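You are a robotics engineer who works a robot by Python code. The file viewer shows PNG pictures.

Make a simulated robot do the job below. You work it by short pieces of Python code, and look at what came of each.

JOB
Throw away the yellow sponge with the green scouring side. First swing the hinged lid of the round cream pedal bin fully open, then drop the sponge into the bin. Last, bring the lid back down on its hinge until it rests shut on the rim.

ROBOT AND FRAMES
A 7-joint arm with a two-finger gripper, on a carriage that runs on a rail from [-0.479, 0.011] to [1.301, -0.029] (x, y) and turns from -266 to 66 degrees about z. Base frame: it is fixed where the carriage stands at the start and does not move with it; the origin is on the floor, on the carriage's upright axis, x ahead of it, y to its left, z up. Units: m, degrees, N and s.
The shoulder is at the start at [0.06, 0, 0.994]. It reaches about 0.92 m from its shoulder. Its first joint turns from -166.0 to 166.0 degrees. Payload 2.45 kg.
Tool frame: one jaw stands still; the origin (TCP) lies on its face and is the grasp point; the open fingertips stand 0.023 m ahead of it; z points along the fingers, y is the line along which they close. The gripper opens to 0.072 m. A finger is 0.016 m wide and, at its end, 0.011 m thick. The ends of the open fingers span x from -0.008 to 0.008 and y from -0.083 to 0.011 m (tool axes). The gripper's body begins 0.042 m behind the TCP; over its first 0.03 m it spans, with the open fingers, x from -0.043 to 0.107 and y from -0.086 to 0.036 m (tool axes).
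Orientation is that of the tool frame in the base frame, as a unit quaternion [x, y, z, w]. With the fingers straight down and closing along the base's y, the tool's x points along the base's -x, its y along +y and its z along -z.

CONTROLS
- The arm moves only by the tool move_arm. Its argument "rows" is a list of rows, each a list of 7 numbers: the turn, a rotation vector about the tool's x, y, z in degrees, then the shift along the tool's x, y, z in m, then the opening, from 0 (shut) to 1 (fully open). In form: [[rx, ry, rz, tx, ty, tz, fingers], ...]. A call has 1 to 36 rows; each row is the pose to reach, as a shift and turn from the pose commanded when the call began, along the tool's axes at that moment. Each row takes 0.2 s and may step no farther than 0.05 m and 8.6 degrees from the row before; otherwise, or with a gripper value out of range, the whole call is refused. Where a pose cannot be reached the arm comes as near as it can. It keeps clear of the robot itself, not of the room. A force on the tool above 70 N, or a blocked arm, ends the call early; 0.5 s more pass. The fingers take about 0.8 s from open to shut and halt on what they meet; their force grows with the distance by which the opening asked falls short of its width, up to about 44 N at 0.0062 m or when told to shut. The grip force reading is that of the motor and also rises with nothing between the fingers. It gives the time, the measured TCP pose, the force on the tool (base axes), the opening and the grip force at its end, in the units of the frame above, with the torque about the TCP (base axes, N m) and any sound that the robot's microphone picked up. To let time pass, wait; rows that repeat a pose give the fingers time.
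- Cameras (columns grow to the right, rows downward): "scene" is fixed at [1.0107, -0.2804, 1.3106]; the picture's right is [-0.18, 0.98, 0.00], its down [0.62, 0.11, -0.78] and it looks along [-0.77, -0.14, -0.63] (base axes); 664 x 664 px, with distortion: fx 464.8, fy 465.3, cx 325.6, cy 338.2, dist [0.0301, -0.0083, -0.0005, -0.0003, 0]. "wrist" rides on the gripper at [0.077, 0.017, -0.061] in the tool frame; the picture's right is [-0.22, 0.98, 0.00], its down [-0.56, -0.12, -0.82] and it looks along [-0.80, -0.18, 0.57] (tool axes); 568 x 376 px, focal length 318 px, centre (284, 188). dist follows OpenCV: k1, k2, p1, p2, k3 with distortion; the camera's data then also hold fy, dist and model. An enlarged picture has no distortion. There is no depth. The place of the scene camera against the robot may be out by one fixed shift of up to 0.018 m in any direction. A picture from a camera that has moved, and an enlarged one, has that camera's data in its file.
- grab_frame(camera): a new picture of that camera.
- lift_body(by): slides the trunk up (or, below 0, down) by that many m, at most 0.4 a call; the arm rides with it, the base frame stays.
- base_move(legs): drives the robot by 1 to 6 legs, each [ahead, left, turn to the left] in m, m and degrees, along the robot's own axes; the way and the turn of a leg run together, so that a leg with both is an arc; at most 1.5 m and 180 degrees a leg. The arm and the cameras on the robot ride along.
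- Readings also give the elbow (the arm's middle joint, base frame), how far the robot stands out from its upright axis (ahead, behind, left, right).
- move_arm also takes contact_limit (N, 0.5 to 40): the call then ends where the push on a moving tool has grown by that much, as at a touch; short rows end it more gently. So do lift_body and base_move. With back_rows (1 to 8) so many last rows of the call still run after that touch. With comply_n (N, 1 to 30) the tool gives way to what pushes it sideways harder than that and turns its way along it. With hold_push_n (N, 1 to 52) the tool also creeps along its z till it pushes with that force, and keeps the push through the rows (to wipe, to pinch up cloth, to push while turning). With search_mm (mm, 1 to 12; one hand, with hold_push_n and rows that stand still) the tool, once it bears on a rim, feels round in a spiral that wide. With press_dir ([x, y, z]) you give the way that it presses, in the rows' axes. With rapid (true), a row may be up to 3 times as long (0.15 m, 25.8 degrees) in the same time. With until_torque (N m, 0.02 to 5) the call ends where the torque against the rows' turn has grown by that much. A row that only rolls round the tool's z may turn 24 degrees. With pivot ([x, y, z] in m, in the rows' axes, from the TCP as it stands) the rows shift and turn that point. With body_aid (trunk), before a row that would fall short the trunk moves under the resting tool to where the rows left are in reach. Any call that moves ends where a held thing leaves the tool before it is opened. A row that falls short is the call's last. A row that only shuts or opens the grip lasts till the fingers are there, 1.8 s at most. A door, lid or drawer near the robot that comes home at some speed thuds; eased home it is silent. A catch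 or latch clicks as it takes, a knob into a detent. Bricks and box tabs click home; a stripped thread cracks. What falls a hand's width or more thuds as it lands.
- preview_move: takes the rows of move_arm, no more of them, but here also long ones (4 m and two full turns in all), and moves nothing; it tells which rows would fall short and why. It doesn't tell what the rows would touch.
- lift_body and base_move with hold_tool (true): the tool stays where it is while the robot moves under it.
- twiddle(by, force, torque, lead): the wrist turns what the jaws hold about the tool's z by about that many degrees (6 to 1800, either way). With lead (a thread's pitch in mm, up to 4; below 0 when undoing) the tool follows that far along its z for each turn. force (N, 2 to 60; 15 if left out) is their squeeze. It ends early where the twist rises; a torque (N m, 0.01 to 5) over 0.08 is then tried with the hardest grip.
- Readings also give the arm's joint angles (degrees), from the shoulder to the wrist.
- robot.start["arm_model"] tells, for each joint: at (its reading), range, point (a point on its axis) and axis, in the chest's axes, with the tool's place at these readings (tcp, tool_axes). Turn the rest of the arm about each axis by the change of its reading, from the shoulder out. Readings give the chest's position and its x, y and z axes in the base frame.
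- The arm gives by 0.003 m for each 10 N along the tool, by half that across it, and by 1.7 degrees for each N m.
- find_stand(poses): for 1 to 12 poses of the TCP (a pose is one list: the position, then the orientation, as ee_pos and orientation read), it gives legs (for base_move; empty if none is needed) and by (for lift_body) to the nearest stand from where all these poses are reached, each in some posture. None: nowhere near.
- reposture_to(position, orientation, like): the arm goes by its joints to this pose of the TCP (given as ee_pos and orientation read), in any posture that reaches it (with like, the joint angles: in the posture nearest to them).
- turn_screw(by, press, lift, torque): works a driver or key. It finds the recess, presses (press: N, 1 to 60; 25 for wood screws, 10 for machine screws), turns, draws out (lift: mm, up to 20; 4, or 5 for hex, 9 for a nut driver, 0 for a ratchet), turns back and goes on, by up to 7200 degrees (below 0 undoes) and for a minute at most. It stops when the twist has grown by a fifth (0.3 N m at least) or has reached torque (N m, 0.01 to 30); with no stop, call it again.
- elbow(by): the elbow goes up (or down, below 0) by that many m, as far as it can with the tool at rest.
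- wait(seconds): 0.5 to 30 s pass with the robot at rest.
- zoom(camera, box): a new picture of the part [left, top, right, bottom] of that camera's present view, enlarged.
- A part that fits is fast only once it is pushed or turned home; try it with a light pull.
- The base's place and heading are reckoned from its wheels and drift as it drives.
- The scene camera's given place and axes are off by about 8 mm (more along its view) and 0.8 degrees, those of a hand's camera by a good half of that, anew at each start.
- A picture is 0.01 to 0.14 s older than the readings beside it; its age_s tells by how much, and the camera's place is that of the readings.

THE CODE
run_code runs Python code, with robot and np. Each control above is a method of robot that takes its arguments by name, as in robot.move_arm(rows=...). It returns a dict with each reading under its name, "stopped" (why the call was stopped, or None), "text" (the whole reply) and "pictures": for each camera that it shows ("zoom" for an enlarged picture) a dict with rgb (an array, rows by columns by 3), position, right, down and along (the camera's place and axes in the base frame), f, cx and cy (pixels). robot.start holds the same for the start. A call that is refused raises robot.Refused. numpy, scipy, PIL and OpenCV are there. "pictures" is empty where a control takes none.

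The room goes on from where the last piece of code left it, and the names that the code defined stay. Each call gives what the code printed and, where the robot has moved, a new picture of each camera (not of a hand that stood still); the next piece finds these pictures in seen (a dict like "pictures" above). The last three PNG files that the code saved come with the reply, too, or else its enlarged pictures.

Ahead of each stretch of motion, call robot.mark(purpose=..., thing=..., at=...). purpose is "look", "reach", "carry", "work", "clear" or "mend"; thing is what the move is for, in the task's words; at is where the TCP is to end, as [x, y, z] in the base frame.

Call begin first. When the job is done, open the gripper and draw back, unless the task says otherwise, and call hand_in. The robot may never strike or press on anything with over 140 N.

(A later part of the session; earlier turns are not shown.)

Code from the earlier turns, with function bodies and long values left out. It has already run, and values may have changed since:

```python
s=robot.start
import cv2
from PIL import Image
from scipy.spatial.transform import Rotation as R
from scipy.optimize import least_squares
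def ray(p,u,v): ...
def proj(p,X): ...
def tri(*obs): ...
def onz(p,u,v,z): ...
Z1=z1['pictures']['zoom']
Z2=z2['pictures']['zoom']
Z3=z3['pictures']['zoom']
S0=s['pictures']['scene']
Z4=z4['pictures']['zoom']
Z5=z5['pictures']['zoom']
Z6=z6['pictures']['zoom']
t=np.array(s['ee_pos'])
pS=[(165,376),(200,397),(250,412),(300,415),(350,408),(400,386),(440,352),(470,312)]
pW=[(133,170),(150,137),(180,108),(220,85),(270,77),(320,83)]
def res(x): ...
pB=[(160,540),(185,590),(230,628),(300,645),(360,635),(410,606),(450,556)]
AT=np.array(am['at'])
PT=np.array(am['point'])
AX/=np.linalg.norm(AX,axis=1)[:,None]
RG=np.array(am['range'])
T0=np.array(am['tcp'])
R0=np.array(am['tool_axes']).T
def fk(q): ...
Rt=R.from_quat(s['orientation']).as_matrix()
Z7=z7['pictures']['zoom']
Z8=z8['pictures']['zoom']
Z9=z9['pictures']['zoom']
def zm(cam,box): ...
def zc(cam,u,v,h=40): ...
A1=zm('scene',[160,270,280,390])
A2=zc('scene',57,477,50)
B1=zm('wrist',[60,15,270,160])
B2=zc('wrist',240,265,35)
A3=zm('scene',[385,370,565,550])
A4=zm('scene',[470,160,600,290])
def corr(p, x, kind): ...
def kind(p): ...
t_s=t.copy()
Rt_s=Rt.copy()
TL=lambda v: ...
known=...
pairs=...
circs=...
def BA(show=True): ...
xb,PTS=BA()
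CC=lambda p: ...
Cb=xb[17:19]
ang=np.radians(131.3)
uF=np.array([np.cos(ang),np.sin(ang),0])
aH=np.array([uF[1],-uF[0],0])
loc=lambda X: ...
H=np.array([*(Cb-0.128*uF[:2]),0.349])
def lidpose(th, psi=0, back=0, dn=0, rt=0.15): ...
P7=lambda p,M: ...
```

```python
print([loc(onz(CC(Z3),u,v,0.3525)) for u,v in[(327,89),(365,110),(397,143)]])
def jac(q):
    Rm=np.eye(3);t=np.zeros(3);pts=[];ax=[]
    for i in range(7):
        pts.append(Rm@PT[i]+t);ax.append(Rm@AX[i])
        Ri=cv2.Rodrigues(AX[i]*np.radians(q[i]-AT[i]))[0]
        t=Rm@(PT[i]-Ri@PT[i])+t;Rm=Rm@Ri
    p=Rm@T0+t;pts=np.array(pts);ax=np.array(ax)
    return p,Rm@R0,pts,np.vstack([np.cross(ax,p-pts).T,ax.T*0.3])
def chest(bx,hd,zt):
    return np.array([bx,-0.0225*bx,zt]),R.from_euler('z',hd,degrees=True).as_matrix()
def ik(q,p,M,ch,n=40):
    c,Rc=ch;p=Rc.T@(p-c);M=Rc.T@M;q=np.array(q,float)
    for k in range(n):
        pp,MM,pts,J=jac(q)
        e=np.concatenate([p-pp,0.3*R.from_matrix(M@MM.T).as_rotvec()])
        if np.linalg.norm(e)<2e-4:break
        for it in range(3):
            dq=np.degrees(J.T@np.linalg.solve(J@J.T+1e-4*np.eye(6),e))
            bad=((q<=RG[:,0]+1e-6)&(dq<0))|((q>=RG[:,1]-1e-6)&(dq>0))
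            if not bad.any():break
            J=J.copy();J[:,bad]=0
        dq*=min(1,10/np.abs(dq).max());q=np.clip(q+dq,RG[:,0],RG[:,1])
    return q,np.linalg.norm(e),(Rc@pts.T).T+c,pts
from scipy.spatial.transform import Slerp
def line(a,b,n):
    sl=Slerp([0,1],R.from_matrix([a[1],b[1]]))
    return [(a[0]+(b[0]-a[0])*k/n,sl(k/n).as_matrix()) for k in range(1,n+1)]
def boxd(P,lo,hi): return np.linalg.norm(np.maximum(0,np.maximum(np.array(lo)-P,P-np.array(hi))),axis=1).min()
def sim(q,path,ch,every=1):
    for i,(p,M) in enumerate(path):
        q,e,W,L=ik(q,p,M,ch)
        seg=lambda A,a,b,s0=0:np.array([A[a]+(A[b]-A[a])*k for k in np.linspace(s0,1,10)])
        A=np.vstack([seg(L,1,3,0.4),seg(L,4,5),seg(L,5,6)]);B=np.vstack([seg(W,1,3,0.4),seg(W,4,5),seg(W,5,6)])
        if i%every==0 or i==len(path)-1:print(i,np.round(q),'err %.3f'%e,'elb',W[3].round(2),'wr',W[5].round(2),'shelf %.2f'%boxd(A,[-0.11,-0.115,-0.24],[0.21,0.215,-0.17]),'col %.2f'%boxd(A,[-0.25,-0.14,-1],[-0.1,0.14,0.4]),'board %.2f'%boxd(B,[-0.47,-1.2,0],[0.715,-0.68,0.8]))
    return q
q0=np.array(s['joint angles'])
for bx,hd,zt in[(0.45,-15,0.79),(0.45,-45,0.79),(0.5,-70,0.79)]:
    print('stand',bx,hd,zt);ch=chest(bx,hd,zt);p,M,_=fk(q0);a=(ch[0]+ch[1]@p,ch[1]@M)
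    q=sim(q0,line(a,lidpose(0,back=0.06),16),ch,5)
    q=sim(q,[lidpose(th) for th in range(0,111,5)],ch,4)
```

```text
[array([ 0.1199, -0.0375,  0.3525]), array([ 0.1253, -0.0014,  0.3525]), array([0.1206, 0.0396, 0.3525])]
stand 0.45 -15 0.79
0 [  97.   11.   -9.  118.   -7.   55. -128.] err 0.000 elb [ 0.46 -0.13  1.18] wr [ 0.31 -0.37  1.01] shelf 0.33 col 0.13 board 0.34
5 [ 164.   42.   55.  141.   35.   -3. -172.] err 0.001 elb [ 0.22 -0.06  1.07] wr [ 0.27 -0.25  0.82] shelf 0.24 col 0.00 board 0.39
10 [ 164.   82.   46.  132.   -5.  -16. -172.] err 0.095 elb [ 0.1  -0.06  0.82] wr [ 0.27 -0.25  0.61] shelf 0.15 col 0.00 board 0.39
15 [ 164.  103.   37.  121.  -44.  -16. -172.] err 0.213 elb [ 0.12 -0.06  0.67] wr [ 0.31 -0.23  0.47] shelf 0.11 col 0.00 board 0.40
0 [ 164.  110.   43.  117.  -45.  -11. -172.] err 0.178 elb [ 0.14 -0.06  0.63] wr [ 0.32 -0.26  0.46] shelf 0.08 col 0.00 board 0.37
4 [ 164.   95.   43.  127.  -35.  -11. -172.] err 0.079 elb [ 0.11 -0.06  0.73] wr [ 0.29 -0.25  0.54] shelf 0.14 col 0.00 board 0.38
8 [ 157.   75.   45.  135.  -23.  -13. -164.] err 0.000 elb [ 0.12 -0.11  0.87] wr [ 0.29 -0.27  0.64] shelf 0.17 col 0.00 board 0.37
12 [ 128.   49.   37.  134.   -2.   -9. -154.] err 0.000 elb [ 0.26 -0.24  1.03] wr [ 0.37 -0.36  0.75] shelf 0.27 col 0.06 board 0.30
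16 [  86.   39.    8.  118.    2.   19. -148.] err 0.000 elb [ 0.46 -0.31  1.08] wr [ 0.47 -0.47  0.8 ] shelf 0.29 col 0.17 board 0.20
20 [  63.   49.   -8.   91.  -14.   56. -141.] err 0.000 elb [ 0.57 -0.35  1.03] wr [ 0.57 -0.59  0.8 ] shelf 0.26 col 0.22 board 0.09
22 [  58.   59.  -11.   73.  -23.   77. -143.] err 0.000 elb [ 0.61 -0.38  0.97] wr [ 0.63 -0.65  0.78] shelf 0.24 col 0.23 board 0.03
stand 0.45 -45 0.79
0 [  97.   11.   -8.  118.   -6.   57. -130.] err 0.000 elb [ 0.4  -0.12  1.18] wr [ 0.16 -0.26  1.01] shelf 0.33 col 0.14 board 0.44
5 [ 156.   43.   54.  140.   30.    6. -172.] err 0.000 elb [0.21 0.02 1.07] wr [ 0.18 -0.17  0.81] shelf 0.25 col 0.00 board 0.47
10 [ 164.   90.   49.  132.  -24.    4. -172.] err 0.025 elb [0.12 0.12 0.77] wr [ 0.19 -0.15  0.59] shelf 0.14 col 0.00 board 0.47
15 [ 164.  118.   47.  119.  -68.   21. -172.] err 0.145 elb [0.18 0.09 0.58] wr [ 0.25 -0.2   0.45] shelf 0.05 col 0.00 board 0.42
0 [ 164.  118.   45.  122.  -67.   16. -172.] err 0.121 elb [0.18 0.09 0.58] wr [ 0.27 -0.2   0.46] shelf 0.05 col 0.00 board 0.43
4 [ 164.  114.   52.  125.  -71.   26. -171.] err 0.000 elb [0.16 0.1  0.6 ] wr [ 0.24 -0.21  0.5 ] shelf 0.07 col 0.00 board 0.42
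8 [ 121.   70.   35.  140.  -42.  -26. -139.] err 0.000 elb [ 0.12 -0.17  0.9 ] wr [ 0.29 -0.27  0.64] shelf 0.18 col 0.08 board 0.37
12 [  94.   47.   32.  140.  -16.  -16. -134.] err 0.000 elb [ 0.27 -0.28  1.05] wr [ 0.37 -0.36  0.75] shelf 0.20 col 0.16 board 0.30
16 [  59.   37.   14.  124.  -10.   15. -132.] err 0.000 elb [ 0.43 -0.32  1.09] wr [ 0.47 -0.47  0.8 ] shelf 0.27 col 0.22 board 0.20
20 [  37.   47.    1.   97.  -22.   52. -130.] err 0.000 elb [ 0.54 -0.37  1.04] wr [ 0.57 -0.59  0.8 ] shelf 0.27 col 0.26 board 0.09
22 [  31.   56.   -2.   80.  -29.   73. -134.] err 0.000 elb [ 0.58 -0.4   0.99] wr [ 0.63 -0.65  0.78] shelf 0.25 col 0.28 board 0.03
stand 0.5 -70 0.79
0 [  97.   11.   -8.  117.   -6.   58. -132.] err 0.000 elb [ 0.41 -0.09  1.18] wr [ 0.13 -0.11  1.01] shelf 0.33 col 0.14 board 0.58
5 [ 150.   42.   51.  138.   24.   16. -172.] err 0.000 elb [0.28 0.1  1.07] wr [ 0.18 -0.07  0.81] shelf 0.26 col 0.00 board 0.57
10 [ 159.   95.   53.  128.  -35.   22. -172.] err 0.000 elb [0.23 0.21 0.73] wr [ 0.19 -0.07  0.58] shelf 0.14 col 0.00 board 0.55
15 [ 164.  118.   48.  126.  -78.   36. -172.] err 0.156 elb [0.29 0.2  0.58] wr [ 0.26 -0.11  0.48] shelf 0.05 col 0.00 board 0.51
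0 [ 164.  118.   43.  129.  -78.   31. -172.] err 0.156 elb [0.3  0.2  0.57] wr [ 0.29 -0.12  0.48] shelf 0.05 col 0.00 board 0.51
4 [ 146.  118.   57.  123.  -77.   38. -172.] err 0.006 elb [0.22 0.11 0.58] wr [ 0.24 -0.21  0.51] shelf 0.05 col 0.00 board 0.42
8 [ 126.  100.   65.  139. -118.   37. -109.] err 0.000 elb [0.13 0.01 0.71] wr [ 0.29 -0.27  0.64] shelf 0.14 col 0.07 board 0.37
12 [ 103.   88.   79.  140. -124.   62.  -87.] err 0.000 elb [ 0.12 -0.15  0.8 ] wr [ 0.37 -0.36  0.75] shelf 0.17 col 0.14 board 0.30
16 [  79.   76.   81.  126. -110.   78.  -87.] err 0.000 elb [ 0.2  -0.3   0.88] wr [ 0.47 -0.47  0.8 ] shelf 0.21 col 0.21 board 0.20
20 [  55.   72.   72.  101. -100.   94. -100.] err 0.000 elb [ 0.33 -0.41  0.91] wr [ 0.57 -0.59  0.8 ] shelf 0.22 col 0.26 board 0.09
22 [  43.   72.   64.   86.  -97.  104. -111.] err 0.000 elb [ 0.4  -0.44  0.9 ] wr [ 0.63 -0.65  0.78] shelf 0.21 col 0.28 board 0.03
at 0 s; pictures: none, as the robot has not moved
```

```python
ZT=0.3525
def lidpose(th,psi=0,off=0,back=0,up=0.003,rtip=0.130):
    # fixed jaw on top. tip of fixed jaw's face at radius rtip, 'up' above tab top. off: pitch down relative to tab
    z=-uF*np.cos(np.radians(psi))-aH*np.sin(np.radians(psi));y=np.array([0,0,1.]);M=np.stack([np.cross(y,z),y,z],1)
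    M=R.from_rotvec(aH*np.radians(off)).as_matrix()@M
    tip=np.array([*(Cb+rtip*uF[:2]),ZT+up]);p=tip-M[:,2]*(0.023+back)
    Q=R.from_rotvec(aH*np.radians(th)).as_matrix()
    return H+Q@(p-H),Q@M
H=np.array([*(Cb-0.122*uF[:2]),0.349])
offf=lambda th:15-30*th/105
for bx,hd,zt in[(0.45,-45,0.79),(0.45,-90,0.79),(0.55,-90,0.79),(0.5,-90,0.84)]:
    print('stand',bx,hd,zt);ch=chest(bx,hd,zt);p,M,_=fk(q0);a=(ch[0]+ch[1]@p,ch[1]@M)
    b=lidpose(0,off=15,back=0.06)
    print('rot',np.degrees(R.from_matrix(b[1]@a[1].T).as_rotvec()))
    qq=ik([hd+145,90,0,100,-60,80,0],*b,ch,100)[0]
    q=sim(qq,[b],ch)
    q=sim(q,[lidpose(th,off=offf(th)) for th in range(0,111,5)],ch,4)
SP=np.array([-0.077,-0.790,0.815]);sl=np.array([np.cos(np.radians(-24)),np.sin(np.radians(-24)),0]);sw=np.array([-sl[1],sl[0],0])
def sppose(tilt,lean=0,back=0,sg=-1):
    y=sg*sw;z=np.array([0,0,-1.]);M=np.stack([np.cross(y,z),y,z],1)
    M=R.from_rotvec(-sl*np.radians(lean)).as_matrix()@R.from_rotvec(-sw*np.radians(tilt)).as_matrix()@M
    return SP+M[:,1]*0.036-M[:,2]*(0.013+back),M
for bx in(-0.15,-0.1,0):
  for tilt in (0,20,30,40):
    p,M=sppose(tilt);w=p-0.1816*M[:,2];print(bx,tilt,w,np.linalg.norm(w[:2]-[bx,-0.06-0.0225*bx]),end=' | ')
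    p,M=sppose(tilt,sg=1);w=p-0.1816*M[:,2];print(np.linalg.norm(w[:2]-[bx,-0.06-0.0225*bx]))
```

```text
stand 0.45 -45 0.79
rot [ -2.6843 -82.7609 -78.7711]
0 [164. 109.  40. 110. -21.  37. -52.] err 0.000 elb [0.15 0.11 0.63] wr [ 0.18 -0.15  0.42] shelf 0.08 col 0.00 board 0.48
0 [159. 115.  41. 110. -20.  28. -49.] err 0.000 elb [0.16 0.07 0.6 ] wr [ 0.22 -0.19  0.41] shelf 0.06 col 0.00 board 0.44
4 [147.  96.  43. 130.  -9.   1. -31.] err 0.000 elb [0.09 0.01 0.72] wr [ 0.25 -0.22  0.54] shelf 0.13 col 0.00 board 0.42
8 [129.  76.  48. 141.  10. -19. -15.] err 0.000 elb [ 0.1  -0.12  0.86] wr [ 0.3  -0.27  0.66] shelf 0.18 col 0.05 board 0.37
12 [106.  55.  48. 140.  30. -18.  -4.] err 0.000 elb [ 0.2  -0.25  1.  ] wr [ 0.37 -0.36  0.74] shelf 0.20 col 0.13 board 0.30
16 [ 62.  37.  14. 127.  44.   7.  -4.] err 0.000 elb [ 0.42 -0.32  1.09] wr [ 0.45 -0.45  0.79] shelf 0.26 col 0.22 board 0.21
20 [ 24.  45. -21. 106.  23.  37.  17.] err 0.000 elb [ 0.59 -0.35  1.05] wr [ 0.54 -0.56  0.8 ] shelf 0.27 col 0.27 board 0.12
22 [ 18.  53. -26.  93.  14.  51.  23.] err 0.000 elb [ 0.63 -0.37  1.01] wr [ 0.59 -0.61  0.79] shelf 0.26 col 0.29 board 0.07
stand 0.45 -90 0.79
rot [-31.757  -70.1455 -41.4064]
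0 [129. 116.  41. 116. -45.  36. -34.] err 0.000 elb [0.16 0.13 0.59] wr [ 0.18 -0.15  0.42] shelf 0.07 col 0.05 board 0.48
0 [120. 118.  38. 115. -33.  24. -38.] err 0.000 elb [0.14 0.08 0.57] wr [ 0.22 -0.19  0.41] shelf 0.07 col 0.08 board 0.44
4 [101.  97.  39. 136. -21.  -9. -17.] err 0.000 elb [ 0.05 -0.02  0.71] wr [ 0.25 -0.22  0.54] shelf 0.07 col 0.14 board 0.42
8 [ 79.  77.  45. 147.   4. -30.  -2.] err 0.003 elb [ 0.06 -0.17  0.86] wr [ 0.3  -0.28  0.66] shelf 0.08 col 0.20 board 0.37
12 [ 55.  55.  48. 145.  25. -27.  11.] err 0.000 elb [ 0.18 -0.29  1.  ] wr [ 0.37 -0.36  0.74] shelf 0.18 col 0.25 board 0.30
16 [ 15.  37.  19. 130.  44.   1.   4.] err 0.000 elb [ 0.39 -0.34  1.09] wr [ 0.45 -0.45  0.79] shelf 0.27 col 0.27 board 0.21
20 [-26.  44. -21. 108.  25.  36.  21.] err 0.000 elb [ 0.57 -0.35  1.05] wr [ 0.54 -0.56  0.8 ] shelf 0.28 col 0.27 board 0.12
22 [-32.  52. -27.  95.  15.  50.  27.] err 0.000 elb [ 0.62 -0.37  1.01] wr [ 0.59 -0.61  0.79] shelf 0.26 col 0.28 board 0.07
stand 0.55 -90 0.79
rot [-31.757  -70.1455 -41.4064]
0 [124. 111.  47. 102. -36.  51. -45.] err 0.000 elb [0.23 0.11 0.62] wr [ 0.18 -0.15  0.42] shelf 0.10 col 0.07 board 0.48
0 [120. 116.  47. 104. -36.  42. -41.] err 0.000 elb [0.23 0.08 0.59] wr [ 0.22 -0.19  0.41] shelf 0.08 col 0.08 board 0.44
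4 [110.  95.  46. 124. -31.  16. -17.] err 0.000 elb [0.16 0.04 0.73] wr [ 0.25 -0.22  0.54] shelf 0.15 col 0.12 board 0.42
8 [ 91.  72.  45. 137. -17.  -5.   2.] err 0.000 elb [ 0.16 -0.1   0.89] wr [ 0.3  -0.27  0.66] shelf 0.14 col 0.17 board 0.37
12 [ 67.  51.  42. 138.  -0.  -8.  14.] err 0.000 elb [ 0.25 -0.23  1.02] wr [ 0.37 -0.36  0.74] shelf 0.18 col 0.22 board 0.30
16 [ 32.  38.  23. 129.  10.   6.  21.] err 0.000 elb [ 0.41 -0.32  1.09] wr [ 0.45 -0.45  0.79] shelf 0.27 col 0.26 board 0.21
20 [ -1.  42.  -3. 111.   2.  30.  32.] err 0.000 elb [ 0.56 -0.37  1.07] wr [ 0.54 -0.56  0.8 ] shelf 0.28 col 0.28 board 0.12
22 [-10.  48.  -9.  99.  -4.  43.  36.] err 0.000 elb [ 0.6  -0.39  1.04] wr [ 0.59 -0.61  0.79] shelf 0.27 col 0.29 board 0.07
stand 0.5 -90 0.84
rot [-31.757  -70.1455 -41.4064]
0 [126. 118.  43. 101. -39.  47. -47.] err 0.000 elb [0.21 0.11 0.62] wr [ 0.18 -0.15  0.42] shelf 0.07 col 0.06 board 0.48
0 [115. 118.  38. 101. -19.  35. -58.] err 0.000 elb [0.18 0.05 0.62] wr [ 0.22 -0.19  0.41] shelf 0.08 col 0.10 board 0.44
4 [105. 101.  39. 124.  -9.   6. -39.] err 0.000 elb [0.11 0.01 0.74] wr [ 0.25 -0.22  0.54] shelf 0.13 col 0.13 board 0.42
8 [ 87.  83.  43. 138.   9. -19. -22.] err 0.000 elb [ 0.1  -0.12  0.86] wr [ 0.3  -0.27  0.66] shelf 0.10 col 0.18 board 0.37
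12 [ 64.  65.  47. 141.  31. -27. -10.] err 0.000 elb [ 0.17 -0.26  0.99] wr [ 0.37 -0.36  0.74] shelf 0.15 col 0.24 board 0.30
16 [ 29.  47.  28. 130.  55.  -9. -14.] err 0.000 elb [ 0.36 -0.36  1.09] wr [ 0.45 -0.45  0.79] shelf 0.25 col 0.28 board 0.21
20 [-22.  51. -24. 110.  40.  32.   4.] err 0.000 elb [ 0.61 -0.39  1.07] wr [ 0.54 -0.56  0.8 ] shelf 0.26 col 0.29 board 0.12
22 [-30.  58. -32.  97.  29.  47.  14.] err 0.000 elb [ 0.66 -0.4   1.02] wr [ 0.59 -0.61  0.79] shelf 0.24 col 0.29 board 0.07
-0.15 0 [-0.0916 -0.8229  1.0096] 0.7684816351929926 | 0.7059488349881344
-0.15 20 [-0.1524 -0.7958  0.9979] 0.7391954621382005 | 0.673950788439272
-0.15 30 [-0.1805 -0.7833  0.9835] 0.7273282210019754 | 0.660913061648888
-0.15 40 [-0.2059 -0.772   0.9641] 0.7175672119274715 | 0.6501557026017484
-0.1 0 [-0.0916 -0.8229  1.0096] 0.765183278853439 | 0.7003746674195894
-0.1 20 [-0.1524 -0.7958  0.9979] 0.7399274042449445 | 0.6726899643066353
-0.1 30 [-0.1805 -0.7833  0.9835] 0.730017540745666 | 0.6617740054750949
-0.1 40 [-0.2059 -0.772   0.9641] 0.722070510128638 | 0.6529969725225625
0 0 [-0.0916 -0.8229  1.0096] 0.7683722386987359 | 0.6998957799537676
0 20 [-0.1524 -0.7958  0.9979] 0.7514422279301107 | 0.6812661943108244
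0 30 [-0.1805 -0.7833  0.9835] 0.7455010000041942 | 0.6747073043931264
0 40 [-0.2059 -0.772   0.9641] 0.741187999953834 | 0.6699386963519498
at 0 s; pictures: none, as the robot has not moved
```

```python
ZB=0.3465
def lidpose(th,psi=0,off=0,back=0,dn=0.0,rtip=0.130,lat=0.0):
    # fixed jaw below the tab; rtip: radius of the leading corner of its tip
    z=-uF*np.cos(np.radians(psi))-aH*np.sin(np.radians(psi));y=np.array([0,0,-1.]);M=np.stack([np.cross(y,z),y,z],1)
    M=R.from_rotvec(aH*np.radians(off)).as_matrix()@M
    r=rtip+0.008*abs(np.sin(np.radians(psi)))
    tn=np.tan(np.radians(off))
    zz=ZB-dn-(tn*(RT-r) if off>0 else -tn*(r-rtip))
    tip=np.array([*(Cb+r*uF[:2]+lat*aH[:2]),zz]);p=tip-M[:,2]*(0.023+back)
    Q=R.from_rotvec(aH*np.radians(th)).as_matrix()
    return H+Q@(p-H),Q@M
RT=0.146
offf=lambda th:12-27*th/105
for bx,hd,zt,ps in[(0.1,-90,0.84,-40),(0.08,-75,0.84,-40),(0.08,-75,0.80,-30),(0.06,-60,0.82,-45)]:
    psf=lambda th:ps*max(0,1-(th/105)**1.5)
    print('stand',bx,hd,zt,ps);ch=chest(bx,hd,zt);p,M,_=fk(q0);a=(ch[0]+ch[1]@p,ch[1]@M)
    b=lidpose(0,ps,off=12,back=0.06)
    print('a',a[0],'b',b[0],'rot',np.degrees(R.from_matrix(b[1]@a[1].T).as_rotvec()))
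    qq=ik([hd+85,95,0,100,-80,80,-150],*b,ch,100)[0]
    q=sim(qq,[b],ch)
    q=sim(q,[lidpose(th,psf(th),off=offf(th)) for th in range(0,111,5)],ch,4)
    sim([0,70,0,30,0,80,-70],[sppose(15,sg=1)],chest(bx,hd,0.99))
```

```text
stand 0.1 -90 0.84 -40
a [-0.3015  0.0256  0.9096] b [ 0.269  -0.3231  0.3574] rot [-109.5201    0.2569  127.3287]
0 [  60.  118.   37.  120.  -52.   -4. -172.] err 0.082 elb [-0.19 -0.25  0.62] wr [ 0.1  -0.3   0.47] shelf 0.07 col 0.24 board 0.37
0 [  47.  118.   40.  117.  -43.  -13. -172.] err 0.091 elb [-0.13 -0.32  0.62] wr [ 0.15 -0.31  0.47] shelf 0.05 col 0.26 board 0.35
4 [  39.  111.   40.  122.  -45.  -26. -145.] err 0.000 elb [-0.11 -0.37  0.67] wr [ 0.17 -0.32  0.51] shelf 0.07 col 0.28 board 0.31
8 [  22.   90.   46.  131.   -6.  -38. -140.] err 0.000 elb [-0.02 -0.45  0.82] wr [ 0.22 -0.35  0.63] shelf 0.14 col 0.32 board 0.23
12 [   5.   67.   45.  124.   19.  -25. -135.] err 0.000 elb [ 0.1  -0.45  0.97] wr [ 0.31 -0.4   0.73] shelf 0.20 col 0.31 board 0.24
16 [ -29.   52.   12.  102.   31.   13. -135.] err 0.000 elb [ 0.27 -0.36  1.06] wr [ 0.41 -0.48  0.79] shelf 0.26 col 0.28 board 0.20
20 [ -50.   66.  -18.   66.   10.   57. -121.] err 0.000 elb [ 0.39 -0.32  0.98] wr [ 0.53 -0.56  0.8 ] shelf 0.22 col 0.26 board 0.12
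22 [ -47.   82.  -23.   30.   -3.   89. -122.] err 0.000 elb [ 0.39 -0.35  0.86] wr [ 0.58 -0.6   0.79] shelf 0.18 col 0.28 board 0.08
0 [  18.   69.    3.   44.   -8.   77. -110.] err 0.000 elb [-0.02 -0.44  1.1 ] wr [-0.11 -0.74  1.  ] shelf 0.21 col 0.31 board 0.14
stand 0.08 -75 0.84 -40
a [-0.315  -0.0789  0.9096] b [ 0.269  -0.3231  0.3574] rot [-102.8712  -13.2979  117.3705]
0 [  74.  118.   37.  120.  -51.   -5. -172.] err 0.082 elb [-0.19 -0.26  0.62] wr [ 0.1  -0.3   0.47] shelf 0.08 col 0.21 board 0.37
0 [  61.  118.   40.  117.  -42.  -13. -172.] err 0.092 elb [-0.13 -0.32  0.62] wr [ 0.15 -0.31  0.47] shelf 0.07 col 0.24 board 0.35
4 [  53.  111.   41.  122.  -44.  -26. -145.] err 0.000 elb [-0.11 -0.37  0.67] wr [ 0.17 -0.32  0.51] shelf 0.08 col 0.26 board 0.31
8 [  36.   90.   46.  131.   -6.  -38. -140.] err 0.000 elb [-0.02 -0.45  0.82] wr [ 0.22 -0.35  0.63] shelf 0.16 col 0.30 board 0.23
12 [  19.   67.   45.  123.   19.  -24. -135.] err 0.000 elb [ 0.1  -0.45  0.97] wr [ 0.31 -0.4   0.73] shelf 0.22 col 0.31 board 0.24
16 [ -15.   53.   11.  101.   31.   14. -135.] err 0.000 elb [ 0.27 -0.36  1.06] wr [ 0.41 -0.48  0.79] shelf 0.26 col 0.29 board 0.20
20 [ -35.   66.  -18.   64.   10.   58. -120.] err 0.000 elb [ 0.38 -0.32  0.97] wr [ 0.53 -0.56  0.8 ] shelf 0.22 col 0.29 board 0.12
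22 [ -31.   84.  -23.   24.   -4.   93. -122.] err 0.000 elb [ 0.38 -0.35  0.85] wr [ 0.58 -0.6   0.79] shelf 0.17 col 0.30 board 0.08
0 [  32.   70.    1.   44.   -7.   78. -111.] err 0.000 elb [-0.02 -0.44  1.1 ] wr [-0.11 -0.74  1.  ] shelf 0.21 col 0.29 board 0.14
stand 0.08 -75 0.8 -30
a [-0.315  -0.0789  0.8696] b [ 0.2733 -0.31    0.3589] rot [-99.4778  -2.5576 112.4169]
0 [  84.  118.   37.  121. -164.   -8.  -60.] err 0.069 elb [-0.22 -0.2   0.58] wr [ 0.06 -0.29  0.43] shelf 0.08 col 0.18 board 0.38
0 [  71.  118.   44.  117. -164.   -4.  -54.] err 0.099 elb [-0.18 -0.28  0.59] wr [ 0.11 -0.34  0.44] shelf 0.08 col 0.22 board 0.34
4 [  67.  118.   54.  130. -164.   26.  -54.] err 0.050 elb [-0.16 -0.3   0.59] wr [ 0.16 -0.33  0.53] shelf 0.08 col 0.23 board 0.34
8 [  52.  118.   74.  137. -164.   64.  -53.] err 0.011 elb [-0.09 -0.36  0.6 ] wr [ 0.23 -0.34  0.64] shelf 0.06 col 0.26 board 0.30
12 [  35.  107.   90.  127. -149.   83.  -53.] err 0.000 elb [-0.   -0.44  0.68] wr [ 0.32 -0.39  0.73] shelf 0.11 col 0.30 board 0.23
16 [  21.   96.   94.  102. -131.   91.  -63.] err 0.000 elb [ 0.09 -0.47  0.76] wr [ 0.42 -0.47  0.79] shelf 0.16 col 0.32 board 0.19
20 [   2.   88.   87.   65. -119.  101.  -85.] err 0.000 elb [ 0.22 -0.45  0.81] wr [ 0.53 -0.55  0.8 ] shelf 0.17 col 0.32 board 0.12
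22 [ -16.   89.   80.   26. -115.  110. -111.] err 0.000 elb [ 0.34 -0.39  0.8 ] wr [ 0.58 -0.6   0.79] shelf 0.17 col 0.31 board 0.08
0 [  32.   70.    1.   44.   -7.   78. -111.] err 0.000 elb [-0.02 -0.44  1.1 ] wr [-0.11 -0.74  1.  ] shelf 0.21 col 0.29 board 0.14
stand 0.06 -60 0.82 -45
a [-0.3016 -0.178   0.8896] b [ 0.2678 -0.3298  0.3565] rot [-96.1077 -30.7704 109.3488]
0 [  88.  118.   41.  119.  -53.    3. -172.] err 0.076 elb [-0.19 -0.26  0.6 ] wr [ 0.1  -0.31  0.46] shelf 0.08 col 0.18 board 0.36
0 [  76.  118.   44.  116.  -44.   -6. -172.] err 0.083 elb [-0.14 -0.31  0.6 ] wr [ 0.15 -0.32  0.46] shelf 0.08 col 0.20 board 0.35
4 [  67.  109.   43.  122.  -53.  -19. -137.] err 0.000 elb [-0.11 -0.37  0.66] wr [ 0.17 -0.33  0.5 ] shelf 0.11 col 0.23 board 0.30
8 [  50.   85.   46.  130.  -15.  -32. -131.] err 0.000 elb [-0.02 -0.45  0.83] wr [ 0.22 -0.36  0.62] shelf 0.17 col 0.27 board 0.24
12 [  33.   64.   44.  122.    7.  -18. -124.] err 0.000 elb [ 0.09 -0.43  0.97] wr [ 0.3  -0.41  0.72] shelf 0.23 col 0.29 board 0.25
16 [   5.   52.   17.  100.   14.   16. -121.] err 0.000 elb [ 0.25 -0.36  1.04] wr [ 0.41 -0.48  0.79] shelf 0.26 col 0.30 board 0.20
20 [ -14.   65.   -7.   61.   -3.   60. -113.] err 0.000 elb [ 0.35 -0.33  0.96] wr [ 0.53 -0.56  0.8 ] shelf 0.23 col 0.31 board 0.12
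22 [ -13.   89.  -12.    9.  -21.  105. -123.] err 0.004 elb [ 0.37 -0.35  0.81] wr [ 0.58 -0.6   0.79] shelf 0.17 col 0.32 board 0.08
0 [  46.   71.   -1.   41.   -6.   80. -111.] err 0.000 elb [-0.02 -0.43  1.09] wr [-0.11 -0.74  1.  ] shelf 0.21 col 0.27 board 0.14
at 0 s; pictures: none, as the robot has not moved
```

```python
AX0=[]
_,_,P0=fk(np.zeros(7));J0=jac(np.zeros(7))[3][3:].T/0.3;print(J0.round(2))
def allik(p,M,ch,q3s=range(-60,61,20)):
    c,Rc=ch;p=Rc.T@(p-c);M=Rc.T@M;w=p-0.1816*M[:,2]-P0[1];D=np.linalg.norm(w)
    rot=lambda i,a:cv2.Rodrigues(np.round(J0[i])*np.radians(a))[0]
    from scipy.optimize import brentq
    wv=lambda q4:(P0[3]-P0[1])+rot(3,q4)@(P0[5]-P0[3])
    if D>0.7339 or D<0.2915:return []
    q4=brentq(lambda a:np.linalg.norm(wv(a))-D,12,147);out=[]
    for q3 in q3s:
        v=rot(2,q3)@wv(q4);rho=np.hypot(v[0],v[2])
        if abs(w[2])>rho:continue
        q2=np.degrees(np.arccos(w[2]/rho)-np.arctan2(v[0],v[2]))
        v2=rot(1,q2)@v;q1=np.round(J0[0][2])*np.degrees(np.arctan2(w[1],w[0])-np.arctan2(v2[1],v2[0]));q1=(q1+180)%360-180
        Rw=(rot(0,q1)@rot(1,q2)@rot(2,q3)@rot(3,q4)).T@M
        a,b,c_=R.from_matrix(Rw).as_euler('ZYZ',degrees=True)
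        for a,b,c_ in((a,b,c_),(a+180,-b,c_+180)):
            q=np.array([q1,q2,q3,q4,a*np.round(J0[4][2]),b*np.round(J0[5][1]),c_*np.round(J0[6][2])]);q=(q+180)%360-180
            out.append(q)
    return out
def show(p,M,ch,**k):
    for q in allik(p,M,ch,**k):
        pp,MM,L=fk(q);W=(ch[1]@L.T).T+ch[0]
        ok=np.all((q>=RG[:,0])&(q<=RG[:,1]))
        print(q.round(),'OK' if ok else '--','elb',W[3].round(2),'err %.3f %.3f'%(np.linalg.norm(ch[1]@pp+ch[0]-p),np.abs(ch[1]@MM-M).max()))
ch=chest(0.1,-80,0.80)
for th,ps in((0,-40),(30,-34),(60,-23)):
    print(th);show(*lidpose(th,ps,off=offf(th)),ch,q3s=range(-60,61,30))
```

```text
[[ 0.    0.   -1.  ]
 [ 0.    1.    0.  ]
 [-0.    0.    1.  ]
 [ 0.    1.    0.  ]
 [ 0.    0.    1.  ]
 [ 0.    0.87  0.5 ]
 [-0.    0.    1.  ]]
0
[-45. 115. -30. 109. 159. 133. 108.] OK elb [ 0.39 -0.28  0.6 ] err 0.154 0.701
[ -45.  115.  -30.  109.  -21. -133.  -72.] OK elb [ 0.39 -0.28  0.6 ] err 0.154 0.814
[  1. 103.   0. 109. 109.  91.  67.] OK elb [ 0.17 -0.44  0.67] err 0.096 0.520
[   1.  103.    0.  109.  -71.  -91. -113.] OK elb [ 0.17 -0.44  0.67] err 0.096 0.567
[ 47. 115.  30. 109.  80.  36.  63.] OK elb [-0.09 -0.36  0.6 ] err 0.022 0.292
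[  47.  115.   30.  109. -100.  -36. -117.] OK elb [-0.09 -0.36  0.6 ] err 0.022 0.290
30
[ -74.  118.  -60.  134. -177.  132.  174.] -- elb [ 0.45 -0.13  0.59] err 0.153 0.897
[ -74.  118.  -60.  134.    3. -132.   -6.] -- elb [ 0.45 -0.13  0.59] err 0.152 0.638
[-39.  83. -30. 134. 135. 107. 110.] OK elb [ 0.41 -0.34  0.82] err 0.120 0.575
[ -39.   83.  -30.  134.  -45. -107.  -70.] OK elb [ 0.41 -0.34  0.82] err 0.120 0.735
[ -7.  74.   0. 134. 126.  77.  85.] OK elb [ 0.23 -0.44  0.87] err 0.074 0.446
[ -7.  74.   0. 134. -54. -77. -95.] OK elb [ 0.23 -0.44  0.87] err 0.074 0.578
[ 25.  83.  30. 134. 132.  46.  58.] OK elb [ 0.03 -0.46  0.82] err 0.033 0.309
[  25.   83.   30.  134.  -48.  -46. -122.] OK elb [ 0.03 -0.46  0.82] err 0.033 0.347
[  59.  118.   60.  134. -151.   31.  -46.] -- elb [-0.13 -0.31  0.59] err 0.018 0.244
[ 59. 118.  60. 134.  29. -31. 134.] -- elb [-0.13 -0.31  0.59] err 0.018 0.257
60
[-64.  71. -60. 127. 123.  83. 162.] OK elb [ 0.48 -0.2   0.91] err 0.083 0.600
[-64.  71. -60. 127. -57. -83. -18.] OK elb [ 0.48 -0.2   0.91] err 0.083 0.451
[-44.  53. -30. 127. 120.  56. 145.] OK elb [ 0.37 -0.28  1.02] err 0.045 0.367
[-44.  53. -30. 127. -60. -56. -35.] OK elb [ 0.37 -0.28  1.02] err 0.045 0.357
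[-20.  48.   0. 127. 125.  36. 128.] OK elb [ 0.27 -0.34  1.04] err 0.023 0.239
[-20.  48.   0. 127. -55. -36. -52.] OK elb [ 0.27 -0.34  1.04] err 0.023 0.245
[  4.  53.  30. 127. 151.  20.  91.] OK elb [ 0.16 -0.4   1.02] err 0.010 0.129
[  4.  53.  30. 127. -29. -20. -89.] OK elb [ 0.16 -0.4   1.02] err 0.010 0.138
[  25.   71.   60.  127. -136.   26.    5.] OK elb [ 0.04 -0.45  0.91] err 0.014 0.156
[  25.   71.   60.  127.   44.  -26. -175.] -- elb [ 0.04 -0.45  0.91] err 0.014 0.186
at 0 s; pictures: none, as the robot has not moved
```

```python
from scipy.optimize import brentq
rot=lambda i,a:cv2.Rodrigues(J0[i]*np.radians(a))[0]
def allik(p,M,ch,q3s=range(-60,61,20)):
    c,Rc=ch;p=Rc.T@(p-c);M=Rc.T@M;w=p-0.1816*M[:,2]-P0[1];D=np.linalg.norm(w)
    wv=lambda q4:(P0[3]-P0[1])+rot(3,q4)@(P0[5]-P0[3])
    if D>0.7339 or D<0.2915:return []
    q4=brentq(lambda a:np.linalg.norm(wv(a))-D,12,147);out=[]
    for q3 in q3s:
        v=rot(2,q3)@wv(q4);rho=np.hypot(v[0],v[2])
        if abs(w[2])>rho:continue
        q2=np.degrees(np.arccos(w[2]/rho)-np.arctan2(v[0],v[2]))
        v2=rot(1,q2)@v;q1=-np.degrees(np.arctan2(w[1],w[0])-np.arctan2(v2[1],v2[0]))
        Rw=(rot(0,q1)@rot(1,q2)@rot(2,q3)@rot(3,q4)).T@M
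        c6=(Rw[2,2]-0.25)/0.75
        if c6<-1:continue
        for sg in(1,-1):
            q6=sg*np.degrees(np.arccos(min(c6,1)));z=rot(5,q6)[:,2]
            q5=np.degrees(np.arctan2(Rw[1,2],Rw[0,2])-np.arctan2(z[1],z[0]))
            R7=(rot(4,q5)@rot(5,q6)).T@Rw;q7=np.degrees(np.arctan2(R7[1,0],R7[0,0]))
            out.append((np.array([q1,q2,q3,q4,q5,q6,q7])+180)%360-180)
    return out
ch=chest(0.1,-80,0.80)
for th,ps in((0,-40),(30,-34),(60,-23),(90,-8)):
    print(th);show(*lidpose(th,ps,off=offf(th)),ch,q3s=range(-30,31,15))
```

```text
0
[-21. 106. -15. 109.  63. 152.  16.] OK elb [ 0.3  -0.39  0.65] err 0.000 0.000
[ -21.  106.  -15.  109.   10. -152.  -37.] OK elb [ 0.3  -0.39  0.65] err 0.000 0.000
[  1. 103.   0. 109.  73. 111.  31.] OK elb [ 0.17 -0.44  0.67] err 0.000 0.000
[   1.  103.    0.  109.  -34. -111.  -76.] OK elb [ 0.17 -0.44  0.67] err 0.000 0.000
[ 23. 106.  15. 109.  75.  78.  40.] OK elb [ 0.04 -0.43  0.65] err 0.000 0.000
[ 23. 106.  15. 109. -61. -78. -97.] OK elb [ 0.04 -0.43  0.65] err 0.000 0.000
[ 47. 115.  30. 109.  69.  42.  52.] OK elb [-0.09 -0.36  0.6 ] err 0.000 0.000
[  47.  115.   30.  109.  -89.  -42. -107.] OK elb [-0.09 -0.36  0.6 ] err 0.000 0.000
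30
[-39.  83. -30. 134.  83. 137.  58.] OK elb [ 0.41 -0.34  0.82] err 0.000 0.000
[ -39.   83.  -30.  134.    7. -137.  -18.] OK elb [ 0.41 -0.34  0.82] err 0.000 0.000
[-23.  76. -15. 134.  92. 112.  60.] OK elb [ 0.32 -0.4   0.86] err 0.000 0.000
[ -23.   76.  -15.  134.  -15. -112.  -47.] OK elb [ 0.32 -0.4   0.86] err 0.000 0.000
[ -7.  74.   0. 134.  98.  92.  58.] OK elb [ 0.23 -0.44  0.87] err 0.000 0.000
[ -7.  74.   0. 134. -27. -92. -67.] OK elb [ 0.23 -0.44  0.87] err 0.000 0.000
[  9.  76.  15. 134. 106.  73.  53.] OK elb [ 0.13 -0.46  0.86] err 0.000 0.000
[  9.  76.  15. 134. -33. -73. -86.] OK elb [ 0.13 -0.46  0.86] err 0.000 0.000
[ 25.  83.  30. 134. 118.  54.  43.] OK elb [ 0.03 -0.46  0.82] err 0.000 0.000
[  25.   83.   30.  134.  -34.  -54. -108.] OK elb [ 0.03 -0.46  0.82] err 0.000 0.000
60
[-44.  53. -30. 127. 102.  66. 127.] OK elb [ 0.37 -0.28  1.02] err 0.000 0.000
[-44.  53. -30. 127. -42. -66. -17.] OK elb [ 0.37 -0.28  1.02] err 0.000 0.000
[-32.  49. -15. 127. 107.  53. 123.] OK elb [ 0.32 -0.31  1.04] err 0.000 0.000
[-32.  49. -15. 127. -45. -53. -29.] OK elb [ 0.32 -0.31  1.04] err 0.000 0.000
[-20.  48.   0. 127. 114.  42. 117.] OK elb [ 0.27 -0.34  1.04] err 0.000 0.000
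[-20.  48.   0. 127. -44. -42. -41.] OK elb [ 0.27 -0.34  1.04] err 0.000 0.000
[ -7.  49.  15. 127. 125.  32. 106.] OK elb [ 0.22 -0.37  1.04] err 0.000 0.000
[ -7.  49.  15. 127. -39. -32. -57.] OK elb [ 0.22 -0.37  1.04] err 0.000 0.000
[  4.  53.  30. 127. 145.  24.  86.] OK elb [ 0.16 -0.4   1.02] err 0.000 0.000
[  4.  53.  30. 127. -23. -24. -83.] OK elb [ 0.16 -0.4   1.02] err 0.000 0.000
90
[ -47.   55.  -30.   88.   41.   48. -146.] OK elb [ 0.39 -0.27  1.  ] err 0.000 0.000
[ -47.   55.  -30.   88. -114.  -48.   59.] OK elb [ 0.39 -0.27  1.  ] err 0.000 0.000
[ -38.   52.  -15.   88.   27.   40. -133.] OK elb [ 0.36 -0.3   1.02] err 0.000 0.000
[ -38.   52.  -15.   88. -132.  -40.   68.] OK elb [ 0.36 -0.3   1.02] err 0.000 0.000
[ -28.   51.    0.   88.    8.   35. -117.] OK elb [ 0.32 -0.33  1.02] err 0.000 0.000
[ -28.   51.    0.   88. -154.  -35.   82.] OK elb [ 0.32 -0.33  1.02] err 0.000 0.000
[-19.  52.  15.  88. -15.  34. -98.] OK elb [ 0.29 -0.36  1.02] err 0.000 0.000
[ -19.   52.   15.   88. -177.  -34.   99.] -- elb [ 0.29 -0.36  1.02] err 0.000 0.000
[-10.  55.  30.  88. -39.  38. -82.] OK elb [ 0.25 -0.39  1.  ] err 0.000 0.000
[-10.  55.  30.  88. 160. -38. 118.] OK elb [ 0.25 -0.39  1.  ] err 0.000 0.000
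at 0 s; pictures: none, as the robot has not moved
```

```python
def lidpose(th,psi=0,off=0,back=0,up=0.003,rtip=0.130,lat=0.0):
    # fixed jaw on top of the tab; rtip: radius of the leading corner of its tip
    z=-uF*np.cos(np.radians(psi))-aH*np.sin(np.radians(psi));y=np.array([0,0,1.]);M=np.stack([np.cross(y,z),y,z],1)
    M=R.from_rotvec(aH*np.radians(off)).as_matrix()@M
    r=rtip+0.008*abs(np.sin(np.radians(psi)));tn=np.tan(np.radians(off))
    zz=ZT+up+(tn*(r-rtip) if off>0 else -tn*(RT-r))
    tip=np.array([*(Cb+r*uF[:2]+lat*aH[:2]),zz]);p=tip-M[:,2]*(0.023+back)
    Q=R.from_rotvec(aH*np.radians(th)).as_matrix()
    return H+Q@(p-H),Q@M
def pose(r):return np.array(r['ee_pos']),R.from_quat(r['orientation']).as_matrix()
def brief(r):print({k:r.get(k) for k in('stopped','clock','ee_pos','orientation','ft_force','ft_torque','gripper_width','finger_force','joint angles','elbow','chest position','robot x, y, heading')})
pre=lidpose(0,-35,10,back=0.05,up=0.010)
robot.mark(purpose='reach',thing='lid of the cream pedal bin',at=[float(v) for v in pre[0]])
r=robot.base_move(legs=[[0.10,-0.002,0],[0,0,-80]],hold_tool=True);print(r['text'])
P1=r['pictures'];r1=r
if r['stopped'] is None:
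    r=robot.lift_body(by=-0.19);print(r['text'])
```

```text
clock: 13.9
ee_pos: [-0.0329, -0.4002, 1.0629]
orientation: [0.008, 1.0, 0.0, -0.003]
ft_force: [-0.1, 0.0, -0.6]
ft_torque: [-0.01, 0.03, -0.01]
gripper_width: 0.0721
finger_force: 0.2
joint angles: [51.1, 5.9, 20.6, 118.4, -20.8, 65.8, -127.0]
elbow: [0.0674, -0.1282, 1.3939]
trunk travel left (down, up): [-0.477, 0.113]
robot x, y, heading: [0.1075, -0.0019, -80.8]
stands out: [0.458, 0.261, 1.409, 0.799]
chest position: [0.1023, -0.0021, 0.9937]
chest axes: [[0.1567, -0.9876, -0.0001], [0.9876, 0.1567, 0.0], [0.0, -0.0001, 1.0]]
clock: 16.8
ee_pos: [-0.0331, -0.3994, 0.8748]
orientation: [0.008, 1.0, 0.0, -0.003]
ft_force: [-0.3, 0.4, 0.4]
ft_torque: [0.0, -0.01, 0.0]
gripper_width: 0.0721
finger_force: 0.1
joint angles: [50.5, 5.9, 20.0, 118.3, -20.7, 65.9, -127.1]
elbow: [0.0718, -0.1284, 1.2051]
trunk travel left (down, up): [-0.287, 0.303]
robot x, y, heading: [0.1075, -0.0019, -80.8]
stands out: [0.458, 0.261, 1.409, 0.799]
chest position: [0.1021, -0.0012, 0.8037]
chest axes: [[0.1569, -0.9876, 0.0], [0.9876, 0.1569, 0.0], [0.0, 0.0, 1.0]]
at 17 s; pictures: scene, wrist
```

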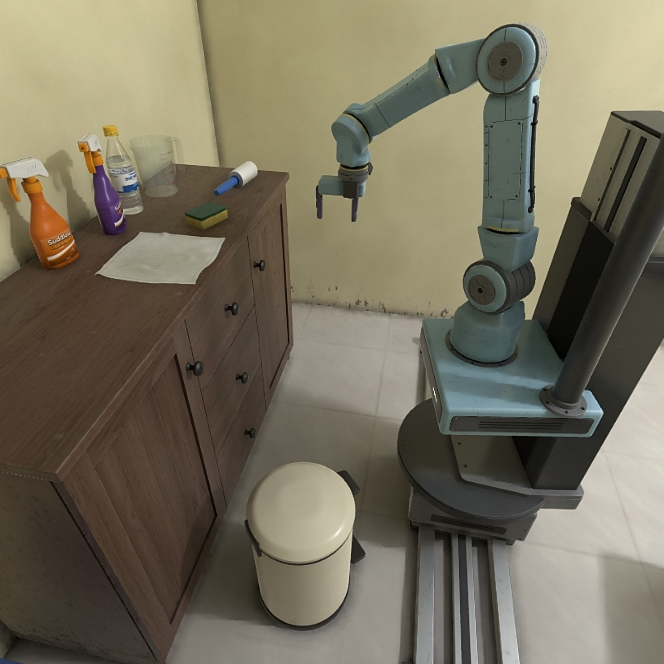

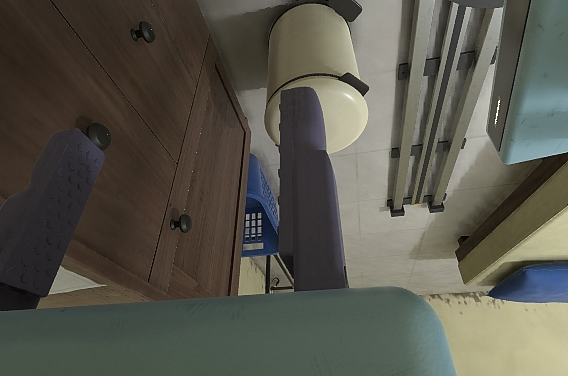

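```python
r2=r;t2,Rt2=pose(r2)
C1=zm('scene',[305,160,385,240]);C2=zm('wrist',[250,0,400,100]);C3=zm('wrist',[60,10,260,250])
TL2=lambda v:t2+Rt2@np.array(v)
print(proj(CC(C1),[TL2((-0.008,0,0.023)),TL2((-0.008,-0.0721,0.023))]))
print(proj(CC(C2),[PTS['tabA'],PTS['tabB']]),proj(CC(C3),[PTS['k1'],PTS['k2']]))
def torows(cur,path):
    p0,M0=cur
    return [[*map(float,np.degrees(R.from_matrix(M0.T@M).as_rotvec())),*map(float,M0.T@(p-p0)),float(g)] for p,M,g in path]
def getch(r):return np.array(r['chest position']),np.array(r['chest axes']).T
def profile(fn,vmax=0.042,wmax=7.5,nmin=3,ramp=3):
    # fn(s)->(p,M,g); sample with ease in/out
    ss=np.linspace(0,1,201);Ps=[fn(x) for x in ss]
    d=[max(np.linalg.norm(b[0]-a[0])/vmax,np.degrees(R.from_matrix(a[1].T@b[1]).magnitude())/wmax,1e-9) for a,b in zip(Ps,Ps[1:])]
    cum=np.concatenate([[0],np.cumsum(d)]);n=nmin
    while True:
        v=np.array([min(1,(k+1)/(ramp+0.),(n-k)/(ramp+0.)) for k in range(n)])
        if v.sum()>=cum[-1]:break
        n+=1
    return [fn(float(np.interp(c,cum,ss))) for c in np.cumsum(v)/v.sum()*cum[-1]]
def bez(Ps,x):
    Ps=[np.array(p,float) for p in Ps]
    while len(Ps)>1:Ps=[a+(b-a)*x for a,b in zip(Ps,Ps[1:])]
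    return Ps[0]
def slp(A,B,x):return A@R.from_rotvec(R.from_matrix(A.T@B).as_rotvec()*np.clip(x,0,1)).as_matrix()
cur=pose(r2)
psf=lambda th:-35*max(0,1-(max(th,0)/105)**1.5);offf=lambda th:10-25*th/105
fn=lambda x:(bez([cur[0],[0.10,-0.43,0.70],[0.24,-0.34,0.45],pre[0]],x),slp(cur[1],pre[1],x/0.92),1-0.5*min(1,x*1.5))
path=profile(fn);print(len(path))
sw_=[(*lidpose(th,psf(th),offf(th)),0.2) for th in range(0,111,10)]
q=sim(r2['joint angles'],[p[:2] for p in path+sw_],getch(r2),2)
print(robot.preview_move(rows=torows(cur,path+sw_))['text'])
```

```text
[[380.9567 511.0507]
 [137.5252 490.2785]]
[[369.0346 268.8333]
 [451.8213 326.3278]] [[152.805  198.3348]
 [288.8812 334.6249]]
20
0 [  50.    7.   20.  119.  -20.   66. -125.] err 0.000 elb [ 0.07 -0.13  1.2 ] wr [-0.03 -0.4   1.05] shelf 0.33 col 0.19 board 0.33
2 [  47.   13.   21.  121.  -16.   64. -114.] err 0.000 elb [ 0.04 -0.17  1.19] wr [-0.02 -0.43  1.  ] shelf 0.32 col 0.20 board 0.29
4 [  44.   22.   22.  125.   -7.   59. -105.] err 0.000 elb [ 0.02 -0.22  1.17] wr [-0.   -0.44  0.93] shelf 0.30 col 0.22 board 0.26
6 [ 43.  32.  23. 128.   5.  51. -99.] err 0.000 elb [-0.01 -0.27  1.13] wr [ 0.01 -0.44  0.85] shelf 0.25 col 0.24 board 0.25
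8 [ 44.  45.  26. 131.  18.  41. -98.] err 0.000 elb [-0.05 -0.32  1.07] wr [ 0.02 -0.43  0.77] shelf 0.21 col 0.25 board 0.25
10 [ 48.  60.  31. 131.  32.  31. -99.] err 0.000 elb [-0.11 -0.36  0.98] wr [ 0.03 -0.41  0.68] shelf 0.18 col 0.26 board 0.27
12 [  54.   78.   35.  130.   42.   22. -103.] err 0.000 elb [-0.16 -0.36  0.86] wr [ 0.04 -0.38  0.6 ] shelf 0.16 col 0.26 board 0.29
14 [  61.   95.   37.  127.   48.   17. -106.] err 0.000 elb [-0.19 -0.33  0.74] wr [ 0.06 -0.35  0.53] shelf 0.12 col 0.25 board 0.33
16 [  68.  110.   36.  122.   50.   17. -109.] err 0.000 elb [-0.19 -0.27  0.63] wr [ 0.08 -0.31  0.46] shelf 0.10 col 0.22 board 0.36
18 [  69.  118.   32.  117.   58.   25. -119.] err 0.000 elb [-0.18 -0.25  0.59] wr [ 0.1  -0.28  0.41] shelf 0.07 col 0.22 board 0.38
20 [  51.  118.   31.  112.   75.   40. -137.] err 0.000 elb [-0.1  -0.33  0.58] wr [ 0.15 -0.29  0.39] shelf 0.05 col 0.25 board 0.35
22 [  42.  102.   37.  131.  121.   43. -160.] err 0.000 elb [-0.08 -0.4   0.69] wr [ 0.18 -0.3   0.52] shelf 0.11 col 0.28 board 0.28
24 [  27.   80.   45.  137.  152.   46. -154.] err 0.000 elb [ 0.01 -0.45  0.85] wr [ 0.23 -0.34  0.64] shelf 0.15 col 0.31 board 0.23
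26 [   5.   54.   35.  126.  164.   23. -113.] err 0.000 elb [ 0.16 -0.41  1.02] wr [ 0.32 -0.4   0.73] shelf 0.24 col 0.30 board 0.27
28 [-11.  50.  25. 102. 164. -16. -78.] err 0.000 elb [ 0.24 -0.37  1.04] wr [ 0.42 -0.48  0.79] shelf 0.26 col 0.29 board 0.19
30 [-17.  66.  32.  64. 164. -64. -55.] err 0.000 elb [ 0.3  -0.4   0.94] wr [ 0.54 -0.56  0.8 ] shelf 0.22 col 0.30 board 0.11
31 [ -25.   84.   47.   23.  164. -101.  -50.] err 0.000 elb [ 0.36 -0.38  0.82] wr [ 0.59 -0.61  0.79] shelf 0.18 col 0.30 board 0.07
every row is in reach
at 17 s; pictures: scene, wrist, 023_zoom.png, 024_zoom.png, 025_zoom.png
```

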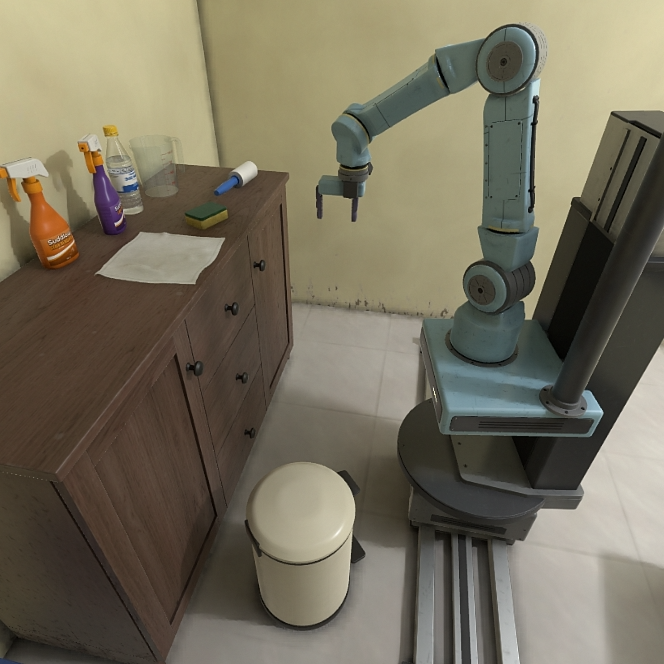

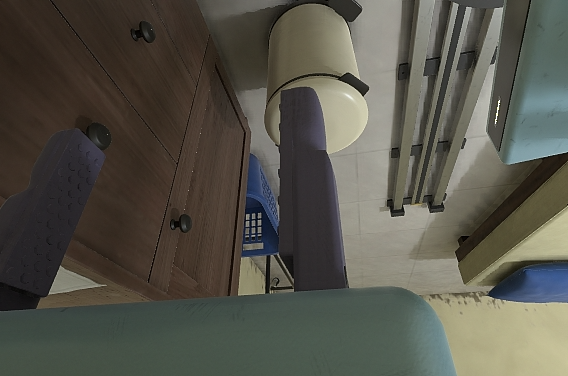

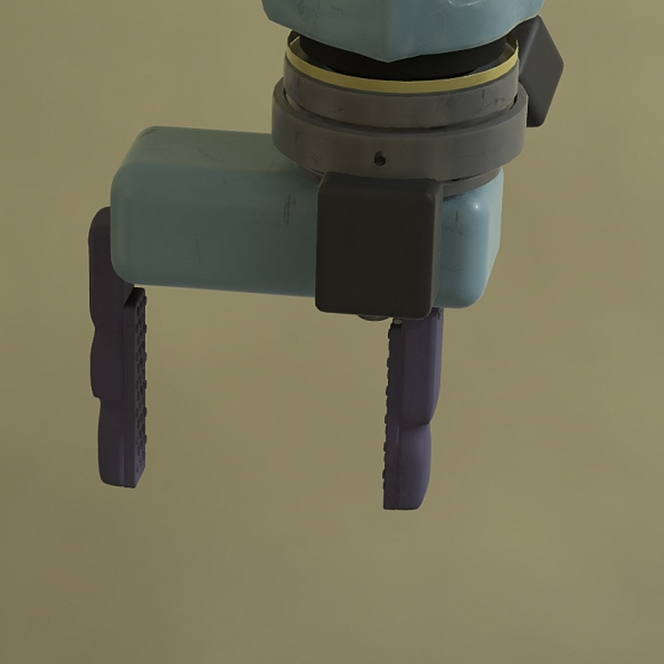

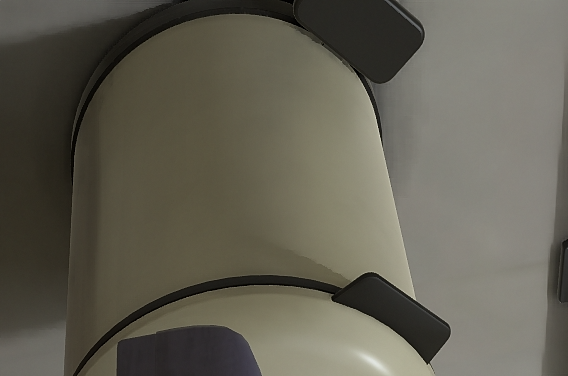

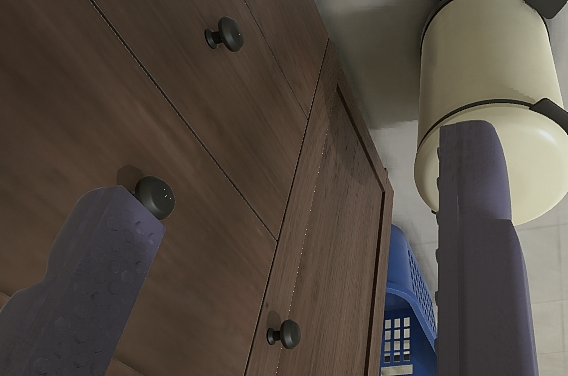

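```python
def go(path,**k):
    global cur,r
    r=robot.move_arm(rows=torows(cur,path),**k)
    m=pose(r);brief(r)
    print('dev',m[0]-path[-1][0],np.degrees(R.from_matrix(m[1]@path[-1][1].T).as_rotvec()))
    ex=[l for l in r['text'].split('\n') if l.split(':')[0] not in r];print(ex)
    cur=m
    return r
robot.mark(purpose='reach',thing='lid of the cream pedal bin',at=[float(v) for v in pre[0]])
r3=go(path)
D1=zm('scene',[300,440,390,530])
```

```text
{'stopped': None, 'clock': 21.2, 'ee_pos': [0.2799, -0.3182, 0.3722], 'orientation': [0.614, 0.437, 0.431, 0.496], 'ft_force': [-0.1, 0.1, -0.7], 'ft_torque': [-0.02, -0.01, 0.01], 'gripper_width': 0.0374, 'finger_force': 0.0, 'joint angles': [65.5, 118.1, 30.5, 115.7, 61.7, 29.5, -125.3], 'elbow': [-0.1618, -0.266, 0.5827], 'chest position': [0.102, -0.0012, 0.8033], 'robot x, y, heading': [0.1075, -0.0019, -80.8]}
dev [-0.0003  0.0002 -0.0015] [-0.2991 -0.2868 -0.2521]
[]
at 21 s; pictures: scene, wrist, 029_zoom.png
```

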